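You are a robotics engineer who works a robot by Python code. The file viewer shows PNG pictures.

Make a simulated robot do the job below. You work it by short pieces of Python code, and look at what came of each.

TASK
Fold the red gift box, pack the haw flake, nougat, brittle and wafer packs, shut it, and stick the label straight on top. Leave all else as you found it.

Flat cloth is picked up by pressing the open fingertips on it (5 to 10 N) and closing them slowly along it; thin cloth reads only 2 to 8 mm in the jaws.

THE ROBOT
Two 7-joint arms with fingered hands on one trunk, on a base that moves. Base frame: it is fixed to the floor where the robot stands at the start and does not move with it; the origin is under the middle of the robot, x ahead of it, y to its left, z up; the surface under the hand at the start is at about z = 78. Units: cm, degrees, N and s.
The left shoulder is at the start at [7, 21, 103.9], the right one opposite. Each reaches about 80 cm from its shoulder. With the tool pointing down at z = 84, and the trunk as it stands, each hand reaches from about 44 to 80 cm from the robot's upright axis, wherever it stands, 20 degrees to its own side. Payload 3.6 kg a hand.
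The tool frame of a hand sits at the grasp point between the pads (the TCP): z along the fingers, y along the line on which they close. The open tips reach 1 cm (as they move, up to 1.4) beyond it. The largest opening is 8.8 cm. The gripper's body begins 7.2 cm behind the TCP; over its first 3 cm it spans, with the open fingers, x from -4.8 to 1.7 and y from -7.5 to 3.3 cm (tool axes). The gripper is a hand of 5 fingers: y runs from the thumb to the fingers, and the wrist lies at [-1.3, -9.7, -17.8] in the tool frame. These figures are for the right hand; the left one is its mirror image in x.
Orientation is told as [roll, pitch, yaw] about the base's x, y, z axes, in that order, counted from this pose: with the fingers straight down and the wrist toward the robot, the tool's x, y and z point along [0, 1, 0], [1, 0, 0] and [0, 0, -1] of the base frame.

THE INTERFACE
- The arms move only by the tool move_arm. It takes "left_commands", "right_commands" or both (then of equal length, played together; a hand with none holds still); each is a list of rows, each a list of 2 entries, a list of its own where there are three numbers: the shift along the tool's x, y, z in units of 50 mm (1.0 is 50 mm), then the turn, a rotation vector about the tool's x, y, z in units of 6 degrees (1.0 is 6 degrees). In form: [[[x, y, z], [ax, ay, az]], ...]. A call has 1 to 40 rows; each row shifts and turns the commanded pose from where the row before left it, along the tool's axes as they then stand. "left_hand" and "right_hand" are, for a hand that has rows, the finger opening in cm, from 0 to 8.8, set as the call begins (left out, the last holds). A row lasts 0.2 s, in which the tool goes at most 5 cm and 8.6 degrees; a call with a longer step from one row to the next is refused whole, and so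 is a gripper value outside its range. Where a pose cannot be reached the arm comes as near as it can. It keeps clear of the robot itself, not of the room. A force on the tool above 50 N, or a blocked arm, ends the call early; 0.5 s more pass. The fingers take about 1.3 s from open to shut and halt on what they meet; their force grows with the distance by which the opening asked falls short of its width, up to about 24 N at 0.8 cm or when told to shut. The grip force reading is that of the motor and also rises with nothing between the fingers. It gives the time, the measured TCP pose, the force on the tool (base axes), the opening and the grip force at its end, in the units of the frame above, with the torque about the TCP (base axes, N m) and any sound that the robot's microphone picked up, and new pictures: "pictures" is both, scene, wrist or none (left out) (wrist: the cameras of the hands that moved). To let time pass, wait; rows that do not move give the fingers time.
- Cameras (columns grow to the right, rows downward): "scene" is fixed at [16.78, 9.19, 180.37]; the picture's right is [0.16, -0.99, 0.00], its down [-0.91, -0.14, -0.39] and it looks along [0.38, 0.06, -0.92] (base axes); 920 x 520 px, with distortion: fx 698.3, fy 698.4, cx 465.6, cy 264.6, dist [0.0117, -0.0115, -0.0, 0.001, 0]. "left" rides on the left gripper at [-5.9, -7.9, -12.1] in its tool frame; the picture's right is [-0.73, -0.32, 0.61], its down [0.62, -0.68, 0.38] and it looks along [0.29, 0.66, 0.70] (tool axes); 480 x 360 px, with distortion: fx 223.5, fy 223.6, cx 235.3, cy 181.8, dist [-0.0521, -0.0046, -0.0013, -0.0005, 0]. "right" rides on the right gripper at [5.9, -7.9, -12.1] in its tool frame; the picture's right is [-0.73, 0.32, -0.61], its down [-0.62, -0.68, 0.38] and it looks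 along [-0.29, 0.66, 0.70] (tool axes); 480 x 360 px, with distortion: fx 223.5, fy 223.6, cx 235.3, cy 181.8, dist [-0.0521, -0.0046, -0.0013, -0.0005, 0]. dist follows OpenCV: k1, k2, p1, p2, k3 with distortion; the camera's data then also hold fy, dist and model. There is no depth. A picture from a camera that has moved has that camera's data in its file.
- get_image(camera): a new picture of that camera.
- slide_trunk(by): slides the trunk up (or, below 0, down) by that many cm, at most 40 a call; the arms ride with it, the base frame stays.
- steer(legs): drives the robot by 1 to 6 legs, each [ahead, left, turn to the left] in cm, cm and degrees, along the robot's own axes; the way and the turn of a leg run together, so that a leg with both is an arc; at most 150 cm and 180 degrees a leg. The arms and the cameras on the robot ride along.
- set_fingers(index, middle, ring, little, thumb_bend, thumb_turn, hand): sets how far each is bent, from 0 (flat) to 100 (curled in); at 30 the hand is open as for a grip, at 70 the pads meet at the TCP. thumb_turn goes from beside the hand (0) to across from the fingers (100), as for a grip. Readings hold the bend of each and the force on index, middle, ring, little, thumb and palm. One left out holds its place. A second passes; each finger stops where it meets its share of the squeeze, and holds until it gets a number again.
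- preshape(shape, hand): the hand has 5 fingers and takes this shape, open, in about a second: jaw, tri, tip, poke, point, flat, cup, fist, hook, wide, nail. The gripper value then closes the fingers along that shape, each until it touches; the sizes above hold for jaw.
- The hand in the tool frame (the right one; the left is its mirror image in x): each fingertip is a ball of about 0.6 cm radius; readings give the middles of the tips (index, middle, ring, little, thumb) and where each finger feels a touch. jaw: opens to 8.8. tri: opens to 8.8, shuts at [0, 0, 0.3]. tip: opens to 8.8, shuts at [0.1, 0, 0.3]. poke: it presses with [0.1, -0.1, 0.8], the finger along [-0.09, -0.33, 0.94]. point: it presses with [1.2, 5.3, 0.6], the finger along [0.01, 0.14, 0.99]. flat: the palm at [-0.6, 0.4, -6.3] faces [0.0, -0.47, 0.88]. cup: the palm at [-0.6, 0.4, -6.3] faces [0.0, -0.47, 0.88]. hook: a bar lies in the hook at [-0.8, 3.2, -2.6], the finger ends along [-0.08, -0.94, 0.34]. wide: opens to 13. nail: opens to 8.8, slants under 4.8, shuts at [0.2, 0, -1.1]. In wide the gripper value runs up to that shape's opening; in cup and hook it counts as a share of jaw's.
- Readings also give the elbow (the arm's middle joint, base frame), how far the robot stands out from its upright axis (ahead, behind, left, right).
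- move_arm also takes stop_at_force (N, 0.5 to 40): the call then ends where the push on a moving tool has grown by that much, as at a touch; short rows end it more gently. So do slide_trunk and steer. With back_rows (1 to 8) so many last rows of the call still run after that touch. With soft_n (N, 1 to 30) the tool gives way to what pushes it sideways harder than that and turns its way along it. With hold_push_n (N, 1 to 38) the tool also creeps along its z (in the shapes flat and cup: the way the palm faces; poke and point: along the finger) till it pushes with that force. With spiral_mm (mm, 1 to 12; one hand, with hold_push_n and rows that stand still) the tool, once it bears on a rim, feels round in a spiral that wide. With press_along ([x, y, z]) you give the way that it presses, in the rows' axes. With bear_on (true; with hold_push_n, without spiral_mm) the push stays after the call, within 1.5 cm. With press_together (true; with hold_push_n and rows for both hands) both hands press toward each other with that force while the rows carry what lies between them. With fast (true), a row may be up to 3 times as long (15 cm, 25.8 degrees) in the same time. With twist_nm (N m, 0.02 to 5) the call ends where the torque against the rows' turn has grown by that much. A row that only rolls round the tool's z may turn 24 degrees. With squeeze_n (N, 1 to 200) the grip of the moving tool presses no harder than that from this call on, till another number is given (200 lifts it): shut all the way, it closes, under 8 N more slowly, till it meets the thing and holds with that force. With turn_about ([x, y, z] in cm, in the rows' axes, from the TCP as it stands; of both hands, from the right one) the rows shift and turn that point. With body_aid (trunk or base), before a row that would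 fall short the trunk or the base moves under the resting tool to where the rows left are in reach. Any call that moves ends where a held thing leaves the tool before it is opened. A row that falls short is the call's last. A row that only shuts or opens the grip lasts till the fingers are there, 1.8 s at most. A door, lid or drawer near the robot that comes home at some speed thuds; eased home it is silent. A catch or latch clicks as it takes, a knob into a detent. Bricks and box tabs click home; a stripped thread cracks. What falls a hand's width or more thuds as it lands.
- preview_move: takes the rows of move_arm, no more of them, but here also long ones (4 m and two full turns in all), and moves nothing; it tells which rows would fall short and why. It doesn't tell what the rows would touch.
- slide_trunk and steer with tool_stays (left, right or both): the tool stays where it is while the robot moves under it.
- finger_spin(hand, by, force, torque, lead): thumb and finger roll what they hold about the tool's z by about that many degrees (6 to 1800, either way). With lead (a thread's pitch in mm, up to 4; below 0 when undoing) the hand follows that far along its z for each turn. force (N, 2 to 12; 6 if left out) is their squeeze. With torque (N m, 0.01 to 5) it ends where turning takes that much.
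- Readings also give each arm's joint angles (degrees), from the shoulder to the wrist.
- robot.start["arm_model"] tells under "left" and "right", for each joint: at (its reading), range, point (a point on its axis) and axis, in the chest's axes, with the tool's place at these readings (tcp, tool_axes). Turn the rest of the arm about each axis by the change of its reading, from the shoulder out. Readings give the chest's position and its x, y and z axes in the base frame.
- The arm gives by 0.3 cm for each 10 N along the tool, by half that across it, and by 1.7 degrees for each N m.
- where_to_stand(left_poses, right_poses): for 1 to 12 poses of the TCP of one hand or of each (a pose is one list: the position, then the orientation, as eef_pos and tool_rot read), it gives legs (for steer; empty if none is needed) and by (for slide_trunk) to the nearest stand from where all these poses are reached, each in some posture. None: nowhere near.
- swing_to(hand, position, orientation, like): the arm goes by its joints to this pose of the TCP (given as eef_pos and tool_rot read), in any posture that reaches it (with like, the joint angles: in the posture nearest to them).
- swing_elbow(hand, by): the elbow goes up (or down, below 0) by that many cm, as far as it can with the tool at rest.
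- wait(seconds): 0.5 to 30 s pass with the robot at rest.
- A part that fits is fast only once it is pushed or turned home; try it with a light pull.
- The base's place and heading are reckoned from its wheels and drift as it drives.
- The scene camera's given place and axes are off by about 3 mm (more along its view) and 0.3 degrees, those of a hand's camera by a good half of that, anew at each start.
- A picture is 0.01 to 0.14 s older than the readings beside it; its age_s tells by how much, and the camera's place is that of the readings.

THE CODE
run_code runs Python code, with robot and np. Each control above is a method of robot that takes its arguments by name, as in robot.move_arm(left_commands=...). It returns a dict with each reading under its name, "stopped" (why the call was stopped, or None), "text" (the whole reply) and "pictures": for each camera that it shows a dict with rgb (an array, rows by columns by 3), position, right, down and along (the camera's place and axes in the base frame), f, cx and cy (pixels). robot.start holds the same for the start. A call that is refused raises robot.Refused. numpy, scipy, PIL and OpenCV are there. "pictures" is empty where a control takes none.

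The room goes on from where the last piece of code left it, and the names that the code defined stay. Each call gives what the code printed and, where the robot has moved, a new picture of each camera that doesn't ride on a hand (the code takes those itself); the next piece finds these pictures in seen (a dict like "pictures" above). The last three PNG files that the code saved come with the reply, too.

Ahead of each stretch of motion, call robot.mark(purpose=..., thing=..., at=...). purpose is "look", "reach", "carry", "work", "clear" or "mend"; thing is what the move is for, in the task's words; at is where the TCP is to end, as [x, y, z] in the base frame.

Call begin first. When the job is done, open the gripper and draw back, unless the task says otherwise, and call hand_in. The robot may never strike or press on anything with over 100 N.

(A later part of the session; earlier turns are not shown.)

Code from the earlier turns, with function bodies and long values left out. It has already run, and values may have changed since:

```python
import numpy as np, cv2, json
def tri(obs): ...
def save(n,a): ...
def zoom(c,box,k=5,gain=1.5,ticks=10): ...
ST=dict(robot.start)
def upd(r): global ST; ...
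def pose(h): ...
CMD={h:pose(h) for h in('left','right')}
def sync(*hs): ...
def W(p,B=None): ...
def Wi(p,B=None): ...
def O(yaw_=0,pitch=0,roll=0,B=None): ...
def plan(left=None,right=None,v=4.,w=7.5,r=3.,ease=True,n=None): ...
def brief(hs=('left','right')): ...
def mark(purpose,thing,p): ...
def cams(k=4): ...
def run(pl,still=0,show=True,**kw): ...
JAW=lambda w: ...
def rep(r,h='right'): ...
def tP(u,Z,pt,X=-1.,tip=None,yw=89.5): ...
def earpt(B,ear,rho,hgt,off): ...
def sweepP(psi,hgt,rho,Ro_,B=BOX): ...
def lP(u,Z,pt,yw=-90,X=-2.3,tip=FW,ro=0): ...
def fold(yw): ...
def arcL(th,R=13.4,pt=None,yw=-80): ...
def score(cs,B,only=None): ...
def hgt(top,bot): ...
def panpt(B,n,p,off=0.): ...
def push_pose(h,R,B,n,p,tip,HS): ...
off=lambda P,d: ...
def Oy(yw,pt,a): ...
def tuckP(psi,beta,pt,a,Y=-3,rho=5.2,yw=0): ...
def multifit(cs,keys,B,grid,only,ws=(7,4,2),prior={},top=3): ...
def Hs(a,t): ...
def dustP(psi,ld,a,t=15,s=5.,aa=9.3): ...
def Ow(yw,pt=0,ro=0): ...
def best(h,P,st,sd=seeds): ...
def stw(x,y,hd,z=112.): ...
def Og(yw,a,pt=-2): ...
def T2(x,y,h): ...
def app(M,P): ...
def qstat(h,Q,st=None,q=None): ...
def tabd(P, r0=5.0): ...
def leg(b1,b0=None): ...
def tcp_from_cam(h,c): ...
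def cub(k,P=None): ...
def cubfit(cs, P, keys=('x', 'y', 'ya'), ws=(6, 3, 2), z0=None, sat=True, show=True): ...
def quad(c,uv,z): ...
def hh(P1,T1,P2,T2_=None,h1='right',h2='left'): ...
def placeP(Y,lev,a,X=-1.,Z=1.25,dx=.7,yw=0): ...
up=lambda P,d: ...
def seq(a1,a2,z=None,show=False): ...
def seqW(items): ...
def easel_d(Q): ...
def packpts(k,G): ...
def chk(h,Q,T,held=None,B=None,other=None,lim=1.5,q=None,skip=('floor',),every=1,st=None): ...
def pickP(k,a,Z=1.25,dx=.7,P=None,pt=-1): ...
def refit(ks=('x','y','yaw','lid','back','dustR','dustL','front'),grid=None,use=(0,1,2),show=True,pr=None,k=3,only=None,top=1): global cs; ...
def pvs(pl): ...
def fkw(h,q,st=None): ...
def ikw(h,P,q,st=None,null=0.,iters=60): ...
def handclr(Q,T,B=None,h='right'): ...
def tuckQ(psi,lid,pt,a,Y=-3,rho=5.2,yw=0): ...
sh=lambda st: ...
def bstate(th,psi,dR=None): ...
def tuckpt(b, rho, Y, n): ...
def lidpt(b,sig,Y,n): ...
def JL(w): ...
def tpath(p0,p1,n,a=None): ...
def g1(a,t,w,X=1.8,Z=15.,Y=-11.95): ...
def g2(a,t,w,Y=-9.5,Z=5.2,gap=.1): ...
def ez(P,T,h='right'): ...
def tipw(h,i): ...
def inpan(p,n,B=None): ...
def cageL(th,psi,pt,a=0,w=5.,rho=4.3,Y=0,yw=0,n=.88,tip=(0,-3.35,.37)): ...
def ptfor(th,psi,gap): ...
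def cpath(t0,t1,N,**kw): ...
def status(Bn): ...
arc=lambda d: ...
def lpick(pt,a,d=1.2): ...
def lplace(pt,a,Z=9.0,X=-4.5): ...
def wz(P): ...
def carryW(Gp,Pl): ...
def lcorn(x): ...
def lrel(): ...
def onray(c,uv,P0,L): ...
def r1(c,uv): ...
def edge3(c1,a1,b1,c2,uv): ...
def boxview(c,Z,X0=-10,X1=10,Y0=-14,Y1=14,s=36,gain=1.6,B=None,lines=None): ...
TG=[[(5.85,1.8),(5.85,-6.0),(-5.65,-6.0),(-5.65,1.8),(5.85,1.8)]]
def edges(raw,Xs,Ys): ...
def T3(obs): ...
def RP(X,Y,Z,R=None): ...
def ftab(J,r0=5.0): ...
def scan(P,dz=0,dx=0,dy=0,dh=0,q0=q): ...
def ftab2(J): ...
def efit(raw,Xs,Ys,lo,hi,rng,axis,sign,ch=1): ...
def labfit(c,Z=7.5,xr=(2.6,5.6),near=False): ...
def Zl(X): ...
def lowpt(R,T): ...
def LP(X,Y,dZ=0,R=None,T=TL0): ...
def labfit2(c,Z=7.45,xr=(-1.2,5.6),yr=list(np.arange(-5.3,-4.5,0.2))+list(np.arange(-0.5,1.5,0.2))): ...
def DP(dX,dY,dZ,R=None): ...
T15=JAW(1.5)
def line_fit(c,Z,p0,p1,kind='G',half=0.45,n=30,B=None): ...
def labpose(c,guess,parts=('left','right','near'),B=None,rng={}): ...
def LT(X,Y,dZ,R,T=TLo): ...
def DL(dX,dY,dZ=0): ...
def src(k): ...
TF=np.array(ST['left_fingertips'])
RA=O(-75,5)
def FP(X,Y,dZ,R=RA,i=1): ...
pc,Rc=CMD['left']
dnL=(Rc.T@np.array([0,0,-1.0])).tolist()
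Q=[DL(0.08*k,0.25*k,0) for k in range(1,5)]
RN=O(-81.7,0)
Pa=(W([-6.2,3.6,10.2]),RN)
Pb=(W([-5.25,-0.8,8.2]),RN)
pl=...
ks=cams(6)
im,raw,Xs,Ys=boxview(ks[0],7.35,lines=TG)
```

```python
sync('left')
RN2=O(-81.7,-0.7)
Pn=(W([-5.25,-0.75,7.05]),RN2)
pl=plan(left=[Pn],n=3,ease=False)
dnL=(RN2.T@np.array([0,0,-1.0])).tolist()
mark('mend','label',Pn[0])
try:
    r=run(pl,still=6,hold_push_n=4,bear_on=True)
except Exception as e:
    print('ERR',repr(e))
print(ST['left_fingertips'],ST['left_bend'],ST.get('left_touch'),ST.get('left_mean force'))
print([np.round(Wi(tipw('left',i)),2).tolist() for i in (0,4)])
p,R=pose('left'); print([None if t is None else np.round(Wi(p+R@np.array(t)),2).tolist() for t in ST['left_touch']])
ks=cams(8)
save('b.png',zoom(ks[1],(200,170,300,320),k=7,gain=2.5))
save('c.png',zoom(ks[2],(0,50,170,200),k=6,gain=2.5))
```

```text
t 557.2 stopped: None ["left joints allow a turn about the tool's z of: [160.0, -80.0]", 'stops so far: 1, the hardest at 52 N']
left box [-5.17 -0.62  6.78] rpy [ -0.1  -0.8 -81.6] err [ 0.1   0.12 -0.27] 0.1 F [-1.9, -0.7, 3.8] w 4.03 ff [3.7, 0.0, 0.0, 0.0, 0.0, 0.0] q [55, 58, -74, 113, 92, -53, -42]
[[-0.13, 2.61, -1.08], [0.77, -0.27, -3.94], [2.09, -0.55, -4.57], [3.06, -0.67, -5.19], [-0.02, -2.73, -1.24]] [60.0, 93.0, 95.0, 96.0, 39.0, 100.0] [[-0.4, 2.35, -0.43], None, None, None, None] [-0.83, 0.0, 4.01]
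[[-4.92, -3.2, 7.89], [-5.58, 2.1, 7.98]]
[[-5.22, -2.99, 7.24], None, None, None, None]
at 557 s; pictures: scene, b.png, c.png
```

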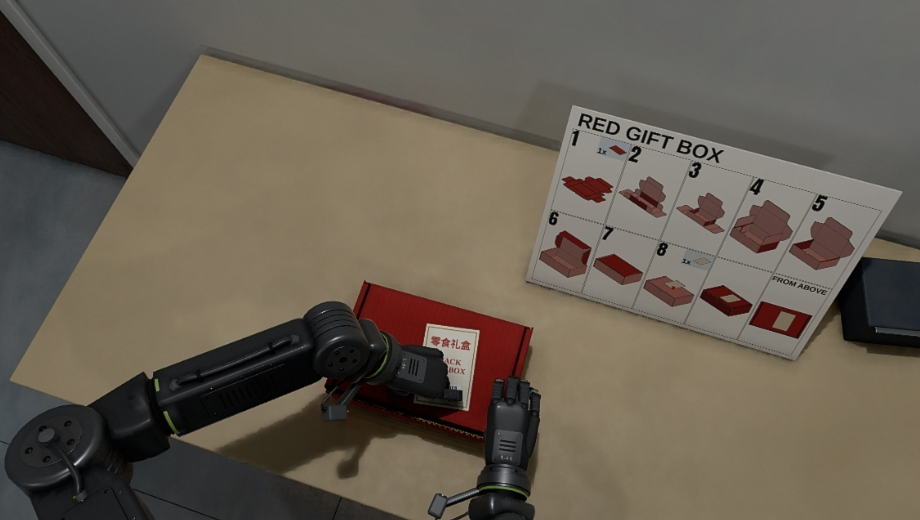

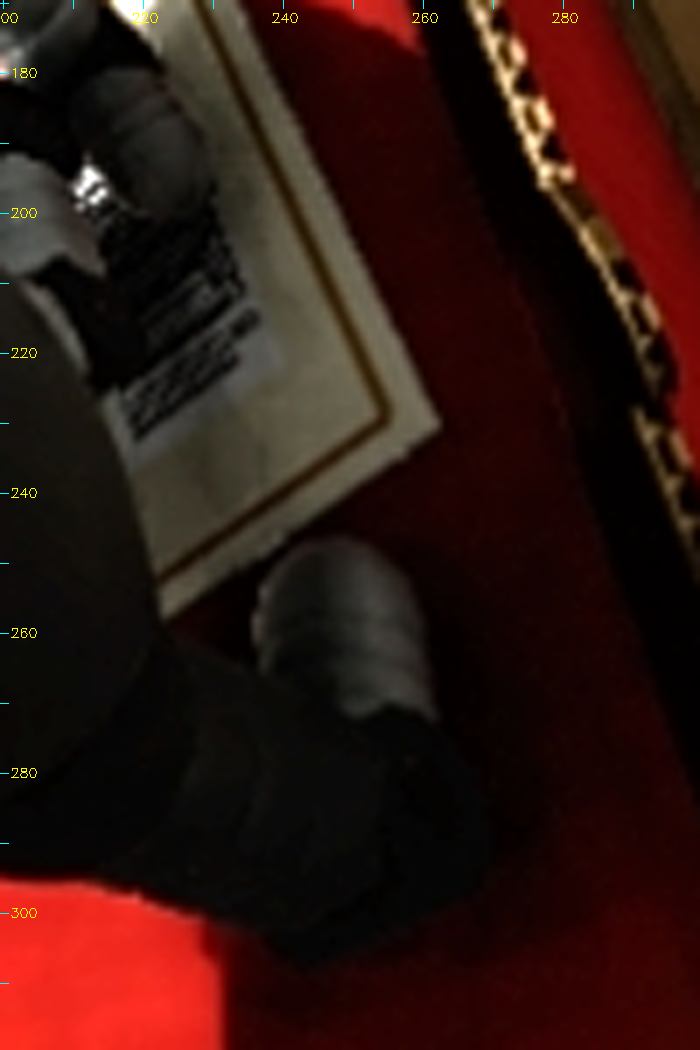

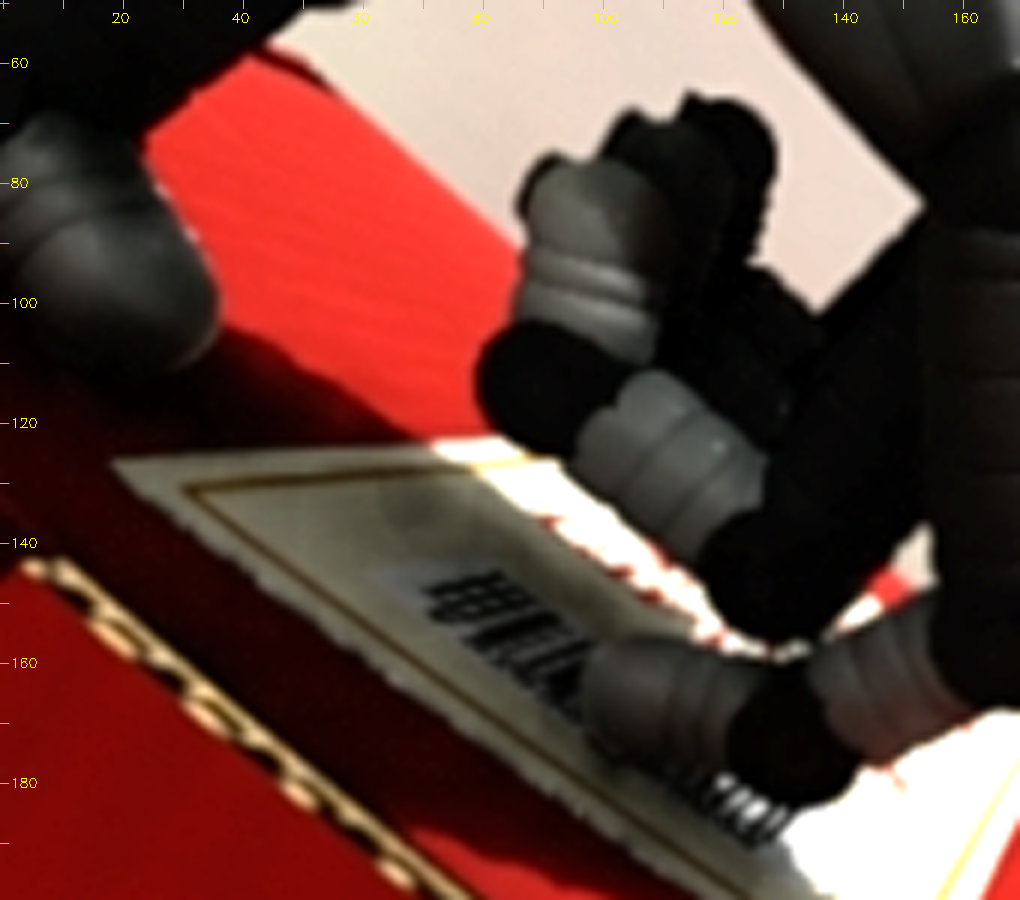

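```python
sync('left')
pc,Rc=CMD['left']
ti=np.array([-0.13,2.5,-0.43]); qi=pc+Rc@ti
RN3=O(-81.7,-2.8)
Pn=(qi-RN3@ti+np.array([0,0,-0.12]),RN3)
try:
    r=run(plan(left=[Pn],n=2,ease=False),still=5,hold_push_n=5,bear_on=True)
except Exception as e:
    print('ERR',repr(e))
print(ST['left_fingertips'],ST['left_bend'],ST.get('left_touch'),ST.get('left_mean force'))
print([np.round(Wi(tipw('left',i)),2).tolist() for i in (0,4)])
p,R=pose('left'); print([None if t is None else np.round(Wi(p+R@np.array(t)),2).tolist() for t in ST['left_touch']])
ks=cams(8)
save('c.png',zoom(ks[2],(0,60,100,150),k=10,gain=4))
```

```text
t 559.3 stopped: None ["left joints allow a turn about the tool's z of: [160.0, -80.0]", 'stops so far: 1, the hardest at 52 N']
left box [-5.2  -0.51  6.86] rpy [  0.3  -2.7 -81.8] err [-0.02  0.13  0.29] 0.3 F [1.1, -0.1, 6.3] w 4.04 ff [0.9, 0.1, 0.0, 0.0, 5.0, 0.0] q [54, 59, -73, 113, 94, -52, -44]
[[0.02, 2.65, -1.01], [0.77, -0.27, -3.94], [2.09, -0.55, -4.57], [3.06, -0.67, -5.19], [-0.06, -2.68, -1.25]] [59.0, 93.0, 95.0, 96.0, 39.0, 100.0] [[-0.29, 2.51, -0.28], None, None, None, [0.15, -2.15, -0.46]] [-0.4, 0.58, 6.25]
[[-4.81, -3.08, 7.99], [-5.66, 2.19, 7.98]]
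[[-5.13, -3.02, 7.25], None, None, None, [-5.37, 1.66, 7.22]]
at 559 s; pictures: scene, c.png
```

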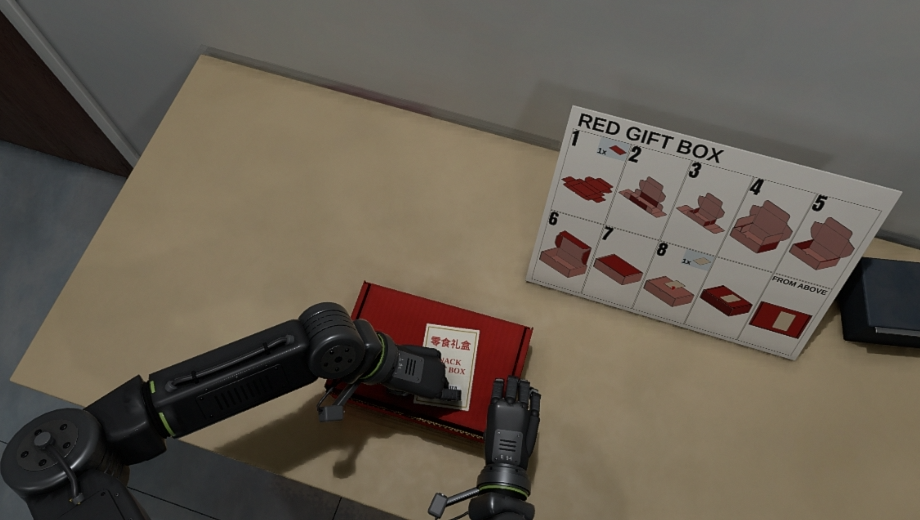

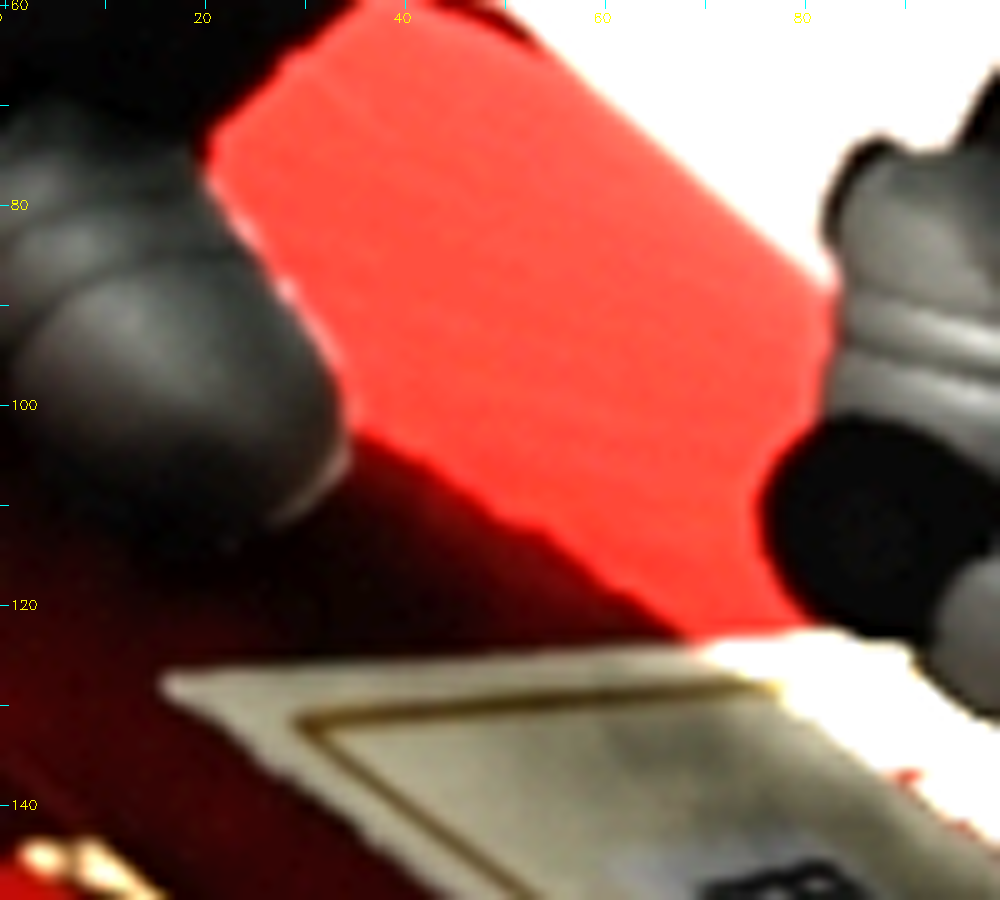

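```python
sync('left')
pc,Rc=CMD['left']
u=np.array([0.144,-0.99])
ds=[0.3,0.6,0.85,1.0,1.12,1.24,1.36,1.48,1.55]
Q=[DL(u[0]*d,u[1]*d,0.004*d) for d in ds]
mark('mend','label',Q[-1][0])
try:
    r=run({'left':Q},still=2,hold_push_n=4,bear_on=True,stop_at_force=7)
except Exception as e:
    print('ERR',repr(e))
def tinfo(h='left'):
    print(ST[h+'_fingertips'][0],ST[h+'_fingertips'][4],ST.get(h+'_mean force'),ST[h+'_finger forces'])
    print('tips',[np.round(Wi(tipw(h,i)),2).tolist() for i in (0,4)])
    p,R=pose(h); print('touch',[None if t is None else np.round(Wi(p+R@np.array(t)),2).tolist() for t in ST[h+'_touch']],ST[h+'_touch'])
tinfo()
ks=cams(8)
save('b.png',zoom(ks[1],(200,170,300,320),k=7,gain=2.5))
save('c.png',zoom(ks[2],(0,60,170,200),k=6,gain=2.5))
im,raw,Xs,Ys=boxview(ks[0],7.35,lines=TG); save('a.png',im)
```

```text
t 561.5 stopped: stopped in row 9 (left hand): the force on the tool changed by as much as was asked; the commanded pose now lies on the row's line, as far along as the tool got ["left joints allow a turn about the tool's z of: [160.0, -80.0]", 'stops so far: 1, the hardest at 52 N', "stopped in row 9 (left hand): the force on the tool changed by as much as was asked; the commanded pose now lies on the row's line, as far along as the tool got"]
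left box [-4.88 -1.75  6.91] rpy [  0.2  -2.5 -81.6] err [0.13 0.28 0.04] 0.2 F [-0.1, 5.5, 1.5] w 4.15 ff [0.0, 0.0, 0.0, 0.0, 5.6, 0.0] q [54, 57, -73, 113, 92, -52, -42]
[-0.13, 2.63, -1.08] [-0.1, -2.74, -1.14] [-0.4, 0.58, 6.25] [0.0, 0.0, 0.0, 0.0, 5.6, 0.0]
tips [[-4.64, -4.32, 8.1], [-5.39, 0.99, 7.93]]
touch [None, None, None, None, [-5.09, 0.66, 7.22]] [None, None, None, None, [0.15, -2.4, -0.42]]
at 561 s; pictures: scene, b.png, c.png, a.png
```

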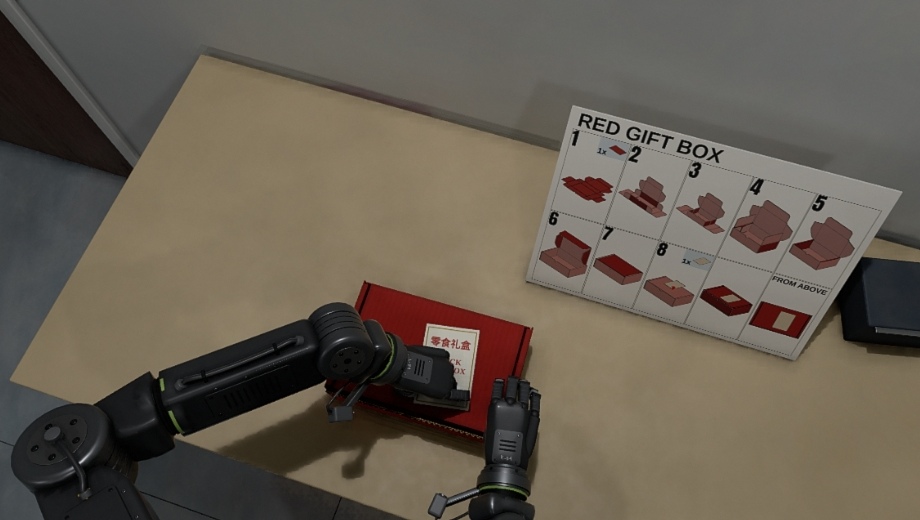

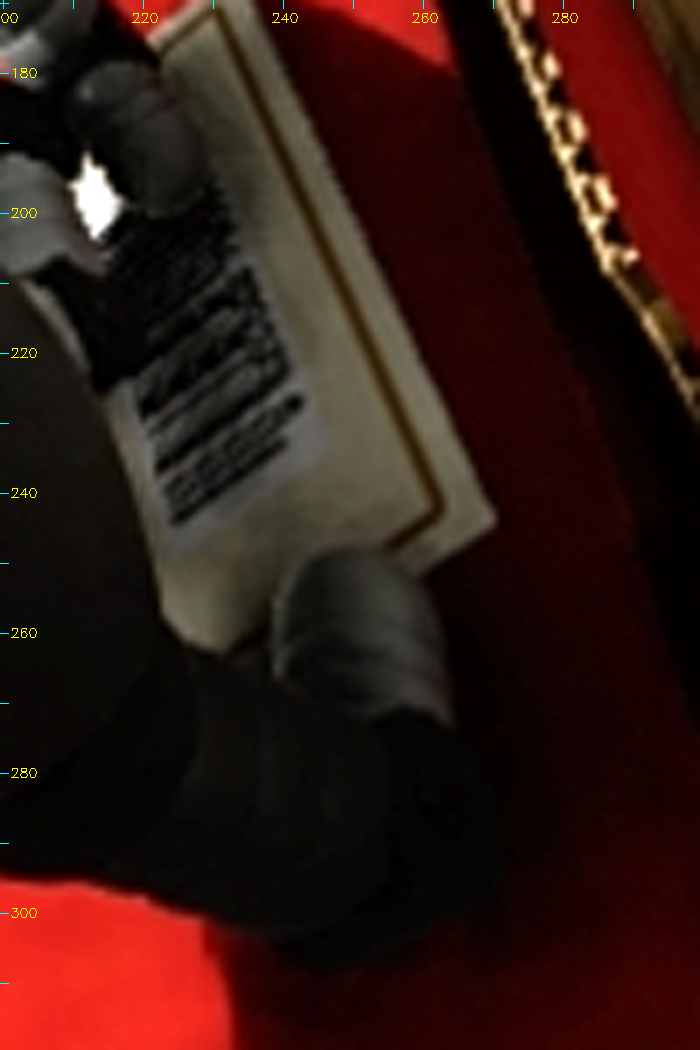

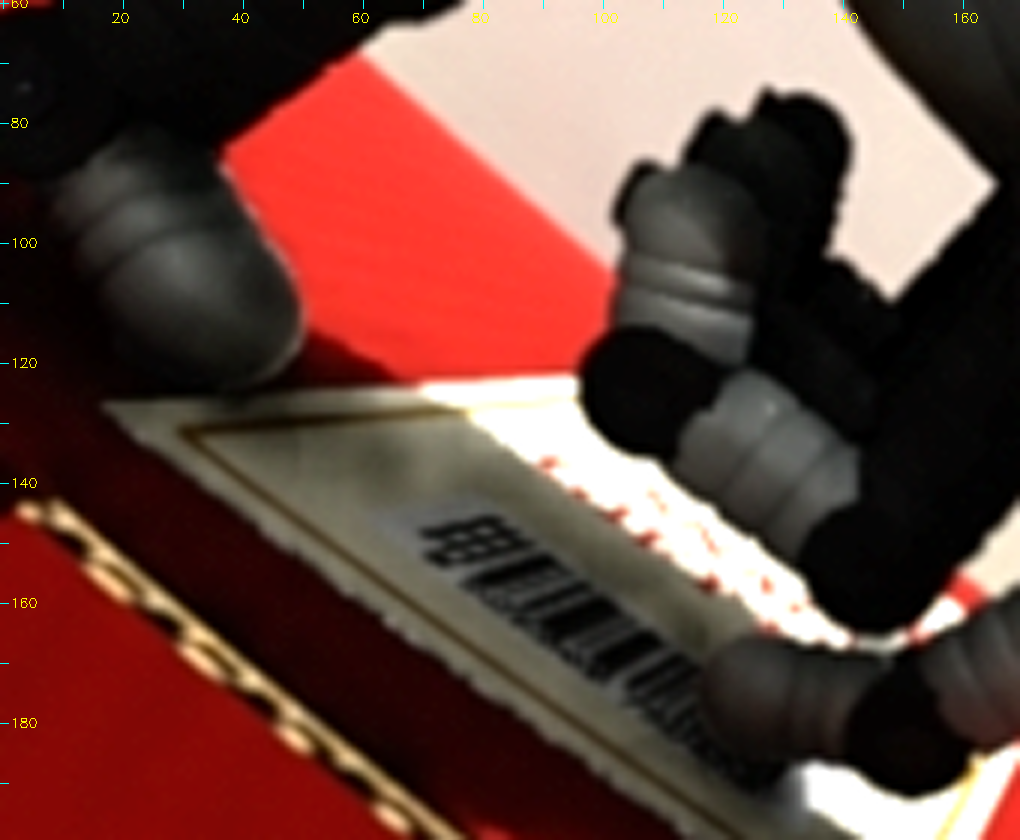

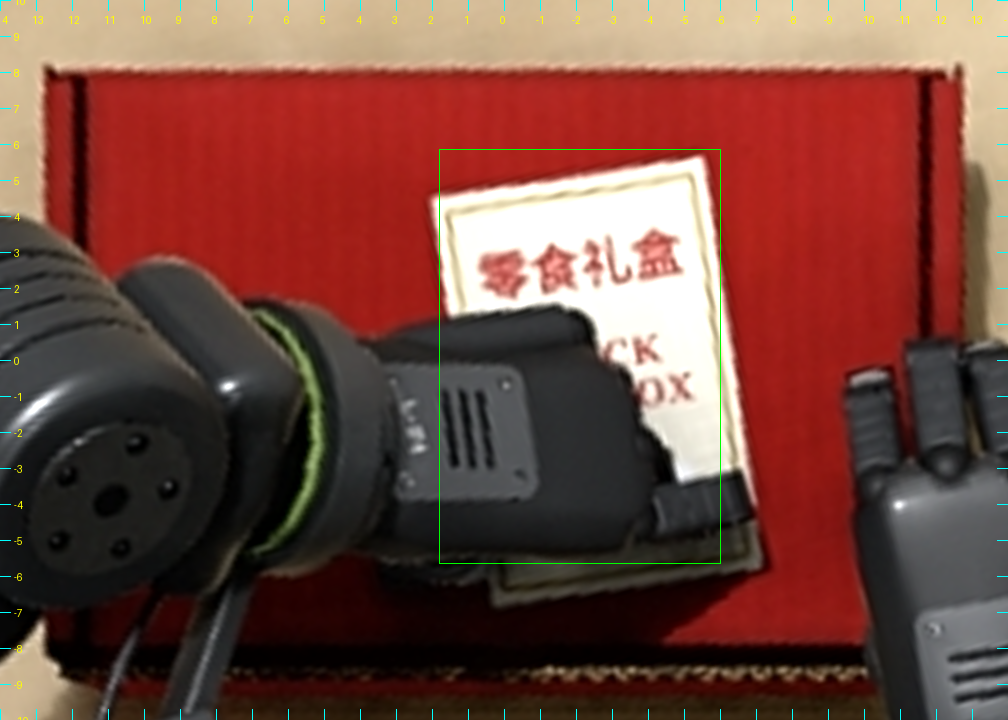

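```python
sync('left')
pc,Rc=CMD['left']
Q=[DL(u[0]*d,u[1]*d,z) for d,z in ((0,0.08),(0,0.16),(0.01,0.24),(0.02,0.32),(0.03,0.40),(0.04,0.48))]
mark('mend','label',Q[-1][0])
try:
    r=run({'left':Q},still=2)
except Exception as e:
    print('ERR',repr(e))
try: tinfo()
except Exception as e: print(e)
print('left_touch' in r, r.get('heard'))
ks=cams(8)
save('b.png',zoom(ks[1],(200,170,300,320),k=7,gain=2.5))
save('c.png',zoom(ks[2],(0,60,170,200),k=6,gain=2.5))
im,raw,Xs,Ys=boxview(ks[0],7.35,lines=TG); save('a.png',im)
```

```text
t 563.7 stopped: None ["left joints allow a turn about the tool's z of: [160.0, -80.0]", 'stops so far: 1, the hardest at 52 N']
left box [-4.83 -1.81  7.48] rpy [  0.1  -2.6 -81.6] err [ 0.05 -0.03  0.09] 0.1 F [-0.4, -0.2, 0.5] w 4.17 ff [0.0, 0.1, 0.0, 0.1, 0.0, 0.0] q [55, 57, -73, 114, 93, -53, -41]
[-0.13, 2.63, -1.08] [-0.08, -2.61, -1.23] [0.08, -0.06, 0.27] [0.0, 0.1, 0.0, 0.1, 0.0, 0.0]
tips [[-4.58, -4.38, 8.67], [-5.29, 0.81, 8.59]]
touch [None, None, None, None, [-5.03, 0.6, 7.79]] [None, None, None, None, [0.15, -2.4, -0.42]]
False None
at 564 s; pictures: scene, b.png, c.png, a.png
```

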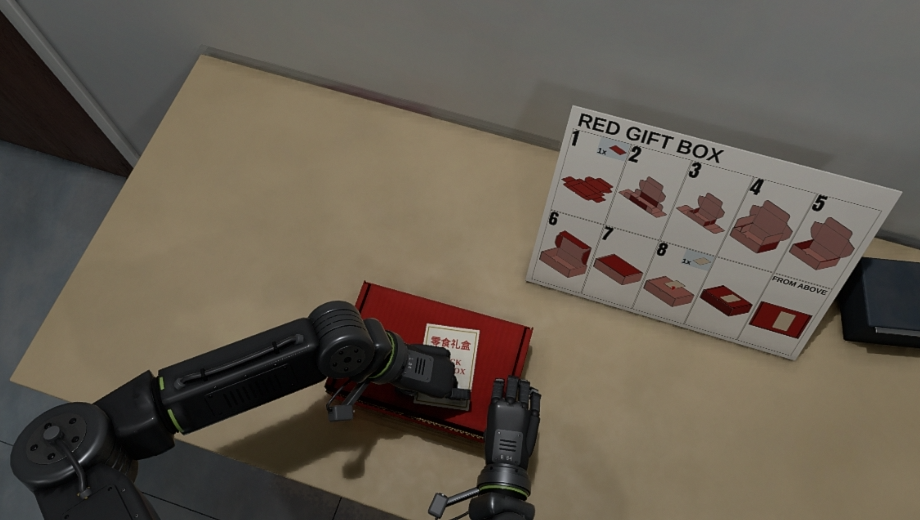

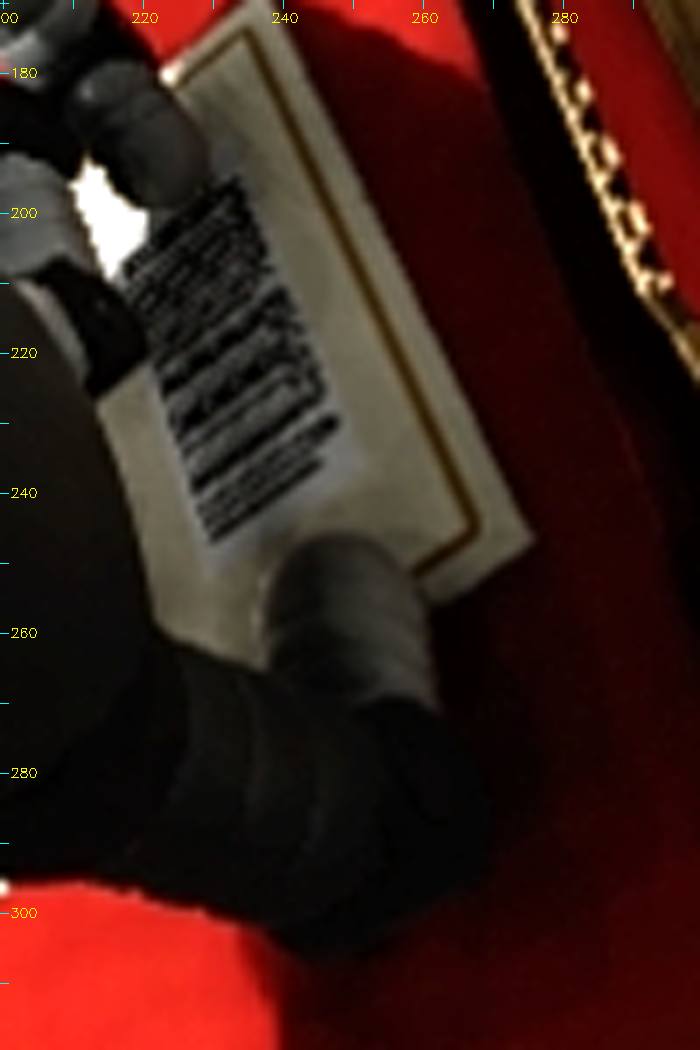

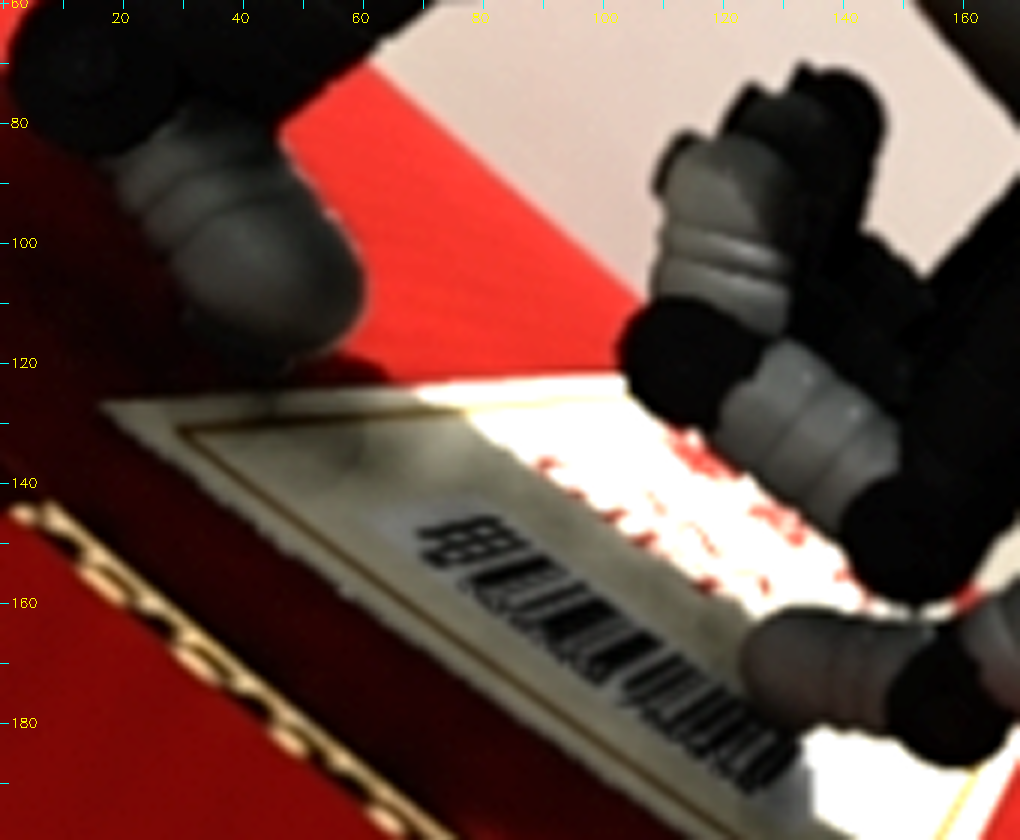

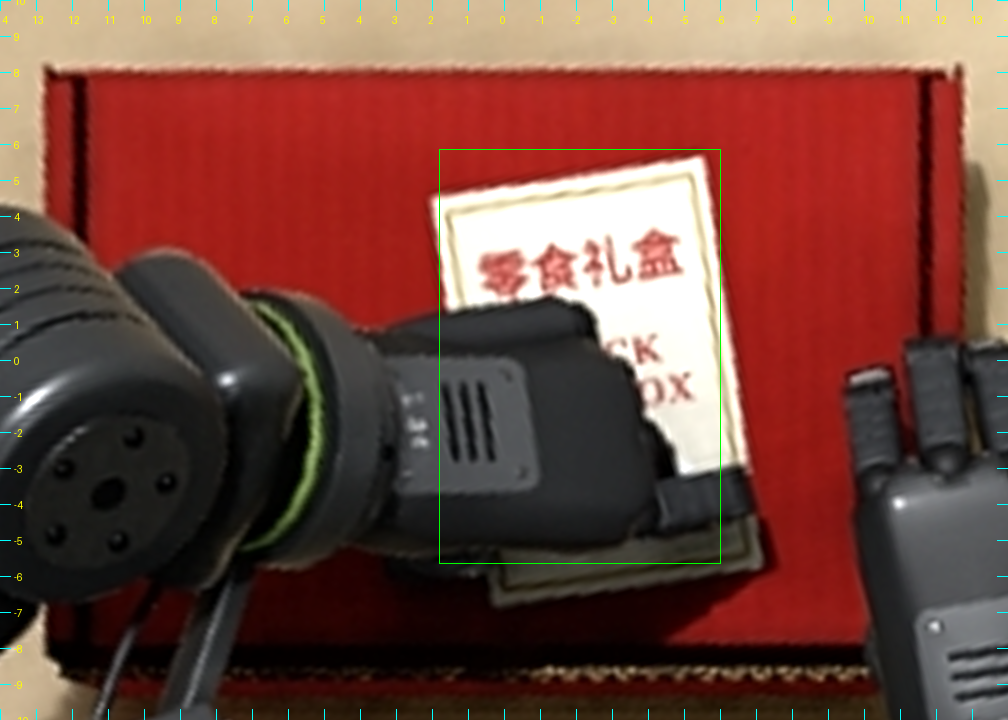

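```python
sync('left','right')
mark('mend','red gift box',CMD['right'][0])
dn_=(CMD['right'][1].T@np.array([0,0,-1.0])).tolist()
try:
    r=run({'right':[(CMD['right'][0]-np.array([0,0,0.15]),CMD['right'][1])]},still=4,hold_push_n=18,bear_on=True,press_along=dn_)
except Exception as e:
    print('ERR',repr(e))
sync('right')
TN=np.array([-0.05,-2.65,-1.2])
RS=O(-78,6)
def NP(X,Y,Z,R=RS): return (W([X,Y,Z])-R@TN,R)
S1=NP(3.45,3.15,9.6)
pl=plan(left=[NP(-5.0,1.2,9.9,CMD['left'][1]),NP(0,2.6,10.6,O(-80,2)),S1],v=2.0,w=5,r=1.5)
print(pvs(pl),len(pl['left']),qstat('left',pl['left']+[NP(3.45,3.15,8.2),NP(4,1,8.2)]))
print([round(Wi(P[0]+P[1]@np.array([-0.13,2.63,-1.08]))[2],1) for P in pl['left']])
mark('mend','label',NP(3.45,3.15,8.2)[0])
try:
    r=run(pl)
    r=upd(robot.set_fingers(index=92,hand='left'))
except Exception as e:
    print('ERR',repr(e))
brief()
print(ST['left_fingertips'],[np.round(Wi(tipw('left',i)),2).tolist() for i in range(5)])
ks=cams(6)
save('b.png',zoom(ks[1],(160,130,340,330),k=5,gain=1.8))
save('c.png',zoom(ks[2],(0,40,240,240),k=4,gain=1.8))
im,raw,Xs,Ys=boxview(ks[0],7.35,lines=TG); save('a.png',im)
```

```text
t 565.4 stopped: None ["right joints allow a turn about the tool's z of: [40.0, -50.0]", 'stops so far: 1, the hardest at 52 N']
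right box [ -2.73 -11.08   8.69] rpy [  0.2 -42.2   8.6] err [-0.2  -0.14 -0.31] 0.1 F [-4.6, 0.1, 15.0] w 1.67 ff [0.1, 0.0, 0.1, 0.1, 15.2, 0.0] q [5, 10, -60, 117, 123, 66, -118]
every row is in reach 8 {'minm': 25, 'maxe': np.float64(0.0), 'maxdq': 4, 'end': [72, 43, -88, 90, 98, -55, -43], 'elbz': 107}
[np.float64(9.4), np.float64(10.1), np.float64(10.2), np.float64(10.2), np.float64(10.0), np.float64(9.5), np.float64(9.1), np.float64(8.9)]
t 568.2 stopped: None ["left joints allow a turn about the tool's z of: [70.0, -170.0]", 'stops so far: 1, the hardest at 52 N']
left box [4.06 0.74 7.99] rpy [  0.1   6.2 -78.1] err [ 0.05  0.03 -0.14] 0.2 F [0.8, -0.1, 0.2] w 4.19 ff [0.0, 0.0, 0.0, 0.0, 0.0, 0.1] q [63, 46, -73, 93, 92, -64, -43]
left box [4.06 0.74 8.  ] rpy [  0.1   6.1 -78.1] err [ 0.05  0.03 -0.13] 0.2 F [0.3, 0.1, -0.4] w 1.35 ff [0.0, 0.0, 0.0, 0.0, 0.0, 0.0] q [63, 46, -73, 93, 92, -64, -43]
right box [ -2.7  -10.98   8.75] rpy [  0.3 -42.3   8.5] err [0.05 0.09 0.06] 0.1 F [-0.5, 0.3, 19.5] w 1.77 ff [0.0, 0.0, 0.0, 0.0, 19.7, 0.0] q [5, 10, -60, 117, 122, 66, -118]
[[-0.48, -0.3, -2.74], [0.77, -0.27, -3.94], [2.09, -0.55, -4.57], [3.06, -0.67, -5.19], [-0.08, -2.74, -1.29]] [[3.59, 0.65, 10.75], [4.84, 0.75, 11.94], [6.09, 1.23, 12.6], [7.02, 1.49, 13.23], [3.45, 3.26, 9.57]]
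at 570 s; pictures: scene, b.png, c.png, a.png
```

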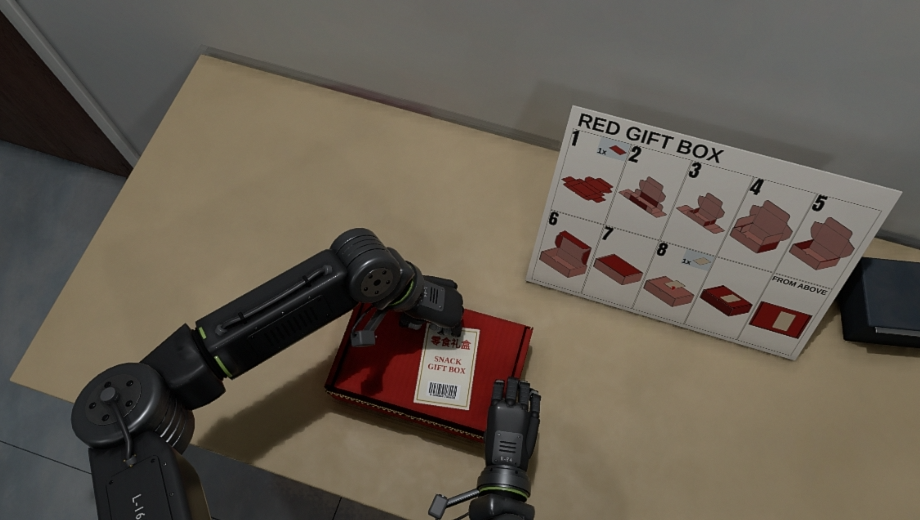

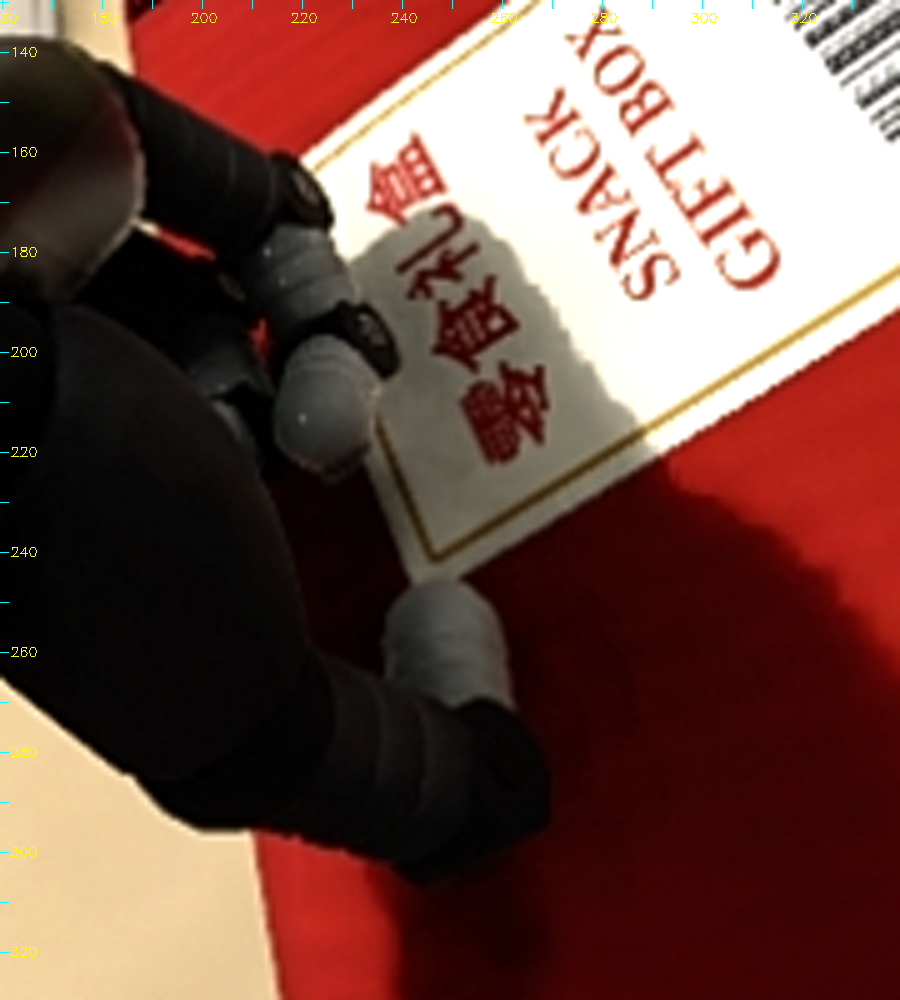

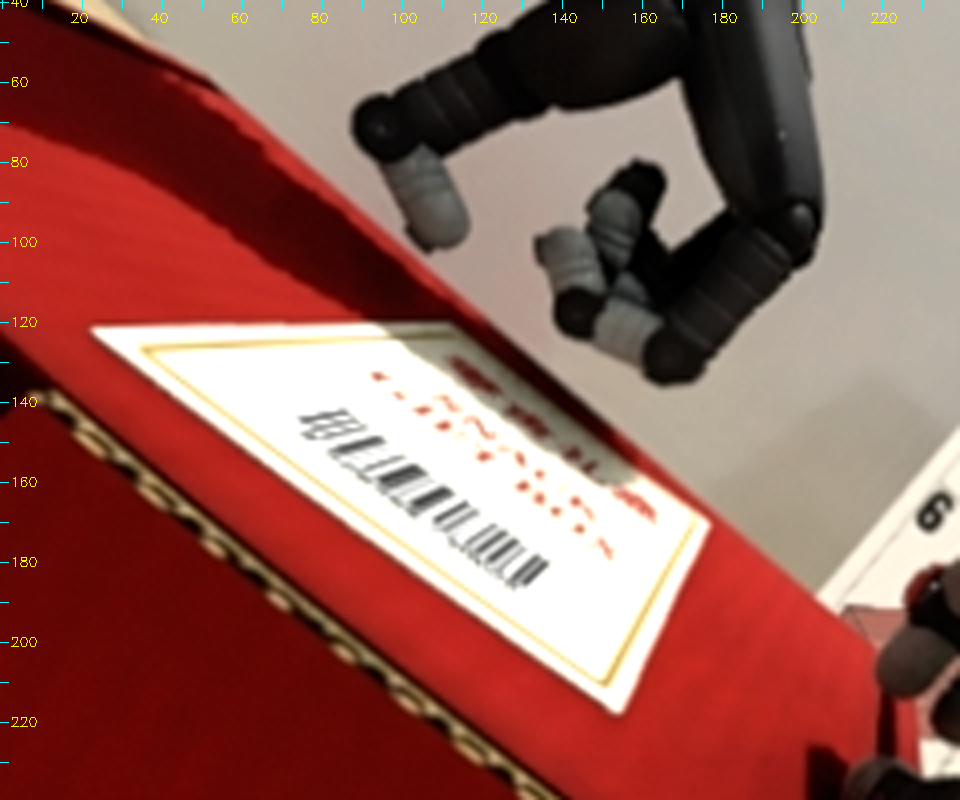

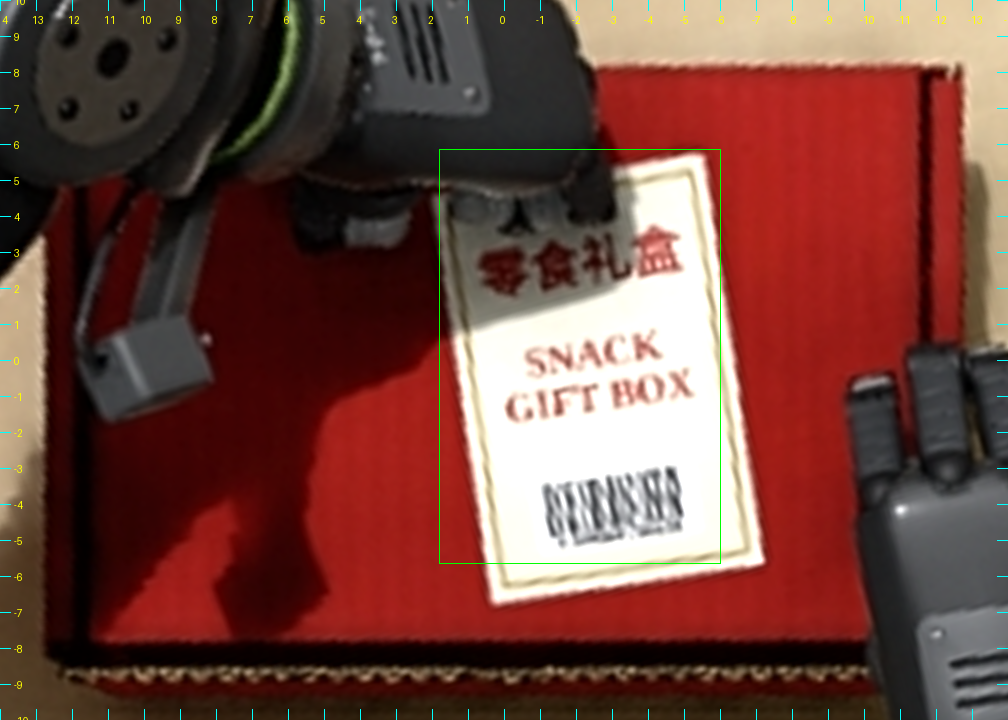

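```python
P,e=tri([(ks[1],(219.5,167.5)),(ks[2],(167.5,128))]); p,R=pose('left'); print('PIP',np.round(Wi(P),2),np.round(R.T@(P-p),2),e, 'rad',7.5*np.linalg.norm(P-ks[2]['position'])/223.5)
P,e=tri([(ks[1],(233,198)),(ks[2],(144,117.5))]); print('DIP',np.round(Wi(P),2),np.round(R.T@(P-p),2),e)
P,e=tri([(ks[1],(248,256)),(ks[2],(109,95))]); print('thumb',np.round(Wi(P),2),np.round(R.T@(P-p),2),e)
print(labpose(ks[0],(-0.6,-2.6,8.3),rng={'left':(0,0.7)}))
print('front',line_fit(ks[0],7.15,(-7.87,10),(-7.87,-9),'R',0.3))
save('c.png',zoom(ks[2],(80,55,190,145),k=10,gain=2.2,ticks=5))
```

```text
PIP [ 2.99 -2.67 10.62] [-1.76  2.82 -2.94] [0.018645961499836935, 0.018645961499839197] rad 0.6989616175651597
DIP [ 2.96 -0.58  9.96] [-1.35  0.85 -2.06] [0.03414350777866486, 0.034143507778654394]
thumb [3.24 2.98 9.42] [-0.34 -2.49 -1.16] [0.004105847774695424, 0.004105847774705374]
{'left': ([-1.56, 3.81], 8.04, 0.021), 'right': ([-0.01, -3.82], 8.41, 0.021), 'near': ([-5.64, 0.0], 8.28, 0.021)}
front ([-7.76, 0.5], 0.14, 0.025)
at 570 s; pictures: c.png
```

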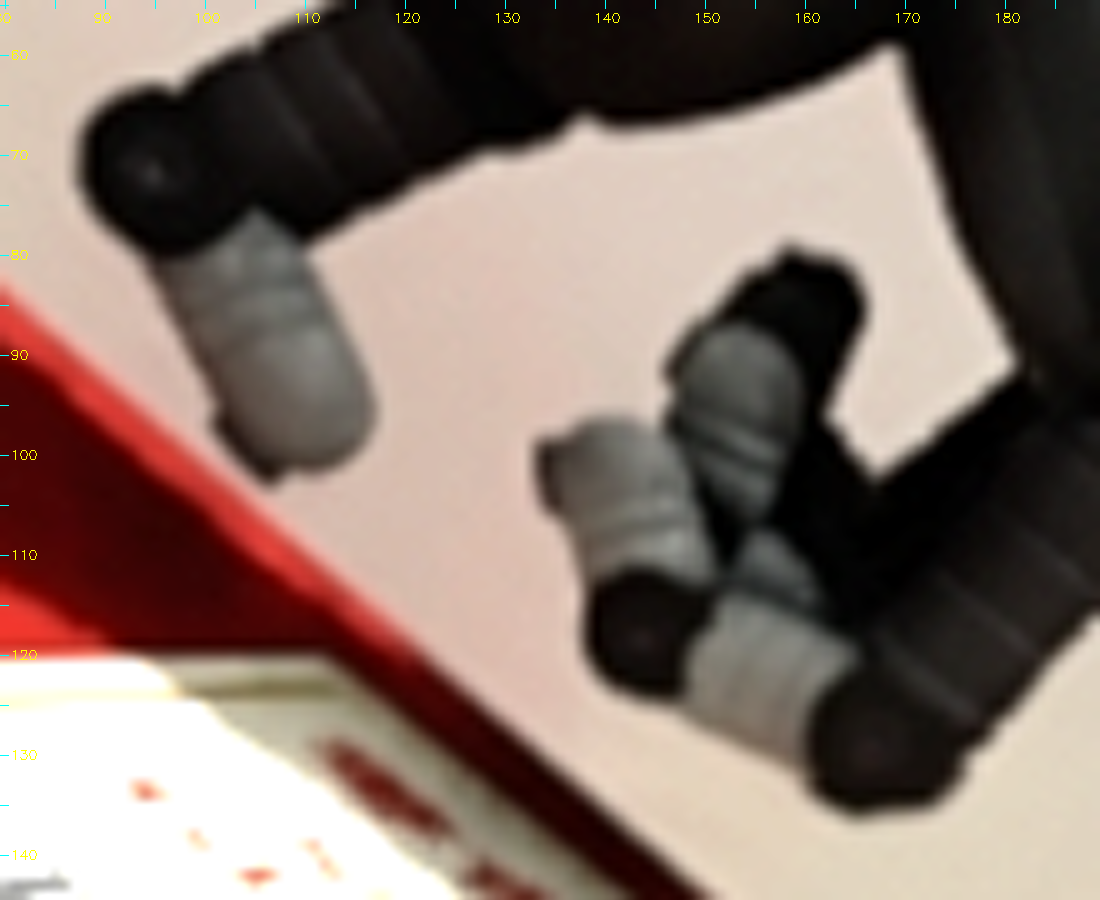

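```python
sync('left')
RS=O(-78,2)
Pn=NP(3.55,3.0,8.45,RS)
mark('mend','label',NP(4.0,1.2,8.2,RS)[0])
try:
    r=run(plan(left=[Pn],n=3,ease=False),still=6,hold_push_n=7,bear_on=True)
    tinfo()
    sync('left'); pc,Rc=CMD['left']
    u=np.array([0.25,-0.97])
    ds=[0.25,0.5]+list(np.arange(0.62,1.9,0.12))
    Q=[DL(u[0]*d,u[1]*d,-0.15+0.007*d) for d in ds]
    r=run({'left':Q},hold_push_n=7,bear_on=True,stop_at_force=13)
    tinfo()
except Exception as e:
    print('ERR',repr(e))
brief(['right'])
ks=cams(8)
print(labpose(ks[0],(-0.6,-2.6,8.3),rng={'left':(0,0.7)}))
print('front',line_fit(ks[0],7.15,(-7.87,10),(-7.87,-9),'R',0.3))
save('b.png',zoom(ks[1],(160,130,340,330),k=5,gain=1.8))
save('c.png',zoom(ks[2],(60,60,200,200),k=7,gain=1.8))
im,raw,Xs,Ys=boxview(ks[0],7.35,lines=TG); save('a.png',im)
```

```text
t 571.7 stopped: None ["left joints allow a turn about the tool's z of: [70.0, -90.0]", 'stops so far: 1, the hardest at 52 N']
left box [3.97 0.63 6.81] rpy [  0.4   2.1 -78.2] err [-0.15  0.19 -0.35] 0.4 F [-1.2, 2.2, 7.3] w 1.33 ff [0.0, 0.0, 0.1, 0.0, 7.6, 0.1] q [60, 46, -71, 92, 94, -61, -47]
[-0.34, -1.28, -3.69] [-0.14, -2.58, -1.21] [-0.49, 1.97, 9.0] [0.0, 0.0, 0.1, 0.0, 7.6, 0.1]
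tips [[3.37, 1.67, 10.54], [3.3, 3.08, 8.11]]
touch [None, None, None, None, [3.64, 2.78, 7.36]] [None, None, None, None, [0.12, -2.19, -0.47]]
t 575.0 stopped: None ["left joints allow a turn about the tool's z of: [70.0, -190.0]", 'stops so far: 1, the hardest at 52 N']
left box [ 4.53 -0.93  7.07] rpy [  0.4   2.3 -78.1] err [0.13 0.19 0.4 ] 0.2 F [-0.4, 8.9, 8.6] w 1.62 ff [0.0, 0.1, 0.0, 0.0, 15.8, 0.1] q [60, 44, -71, 91, 92, -61, -45]
[-0.34, -1.28, -3.69] [0.02, -3.05, -1.08] [-0.49, 1.97, 9.0] [0.0, 0.1, 0.0, 0.0, 15.8, 0.1]
tips [[3.94, 0.1, 10.8], [3.92, 2.01, 8.27]]
touch [None, None, None, None, [4.23, 1.6, 7.57]] [None, None, None, None, [0.23, -2.55, -0.4]]
right box [ -2.67 -10.99   8.71] rpy [  0.1 -42.4   8.6] err [0.08 0.08 0.02] 0.2 F [1.4, -1.9, 16.6] w 1.85 ff [0.0, 0.0, 0.0, 0.0, 17.9, 0.0] q [5, 11, -60, 117, 122, 66, -118]
{'left': ([-1.4, 3.62], 7.19, 0.017), 'right': ([0.05, -4.05], 7.02, 0.019), 'near': ([-5.46, -0.0], 7.24, 0.021)}
front ([-7.65, -0.58], 0.24, 0.084)
at 575 s; pictures: scene, b.png, c.png, a.png
```

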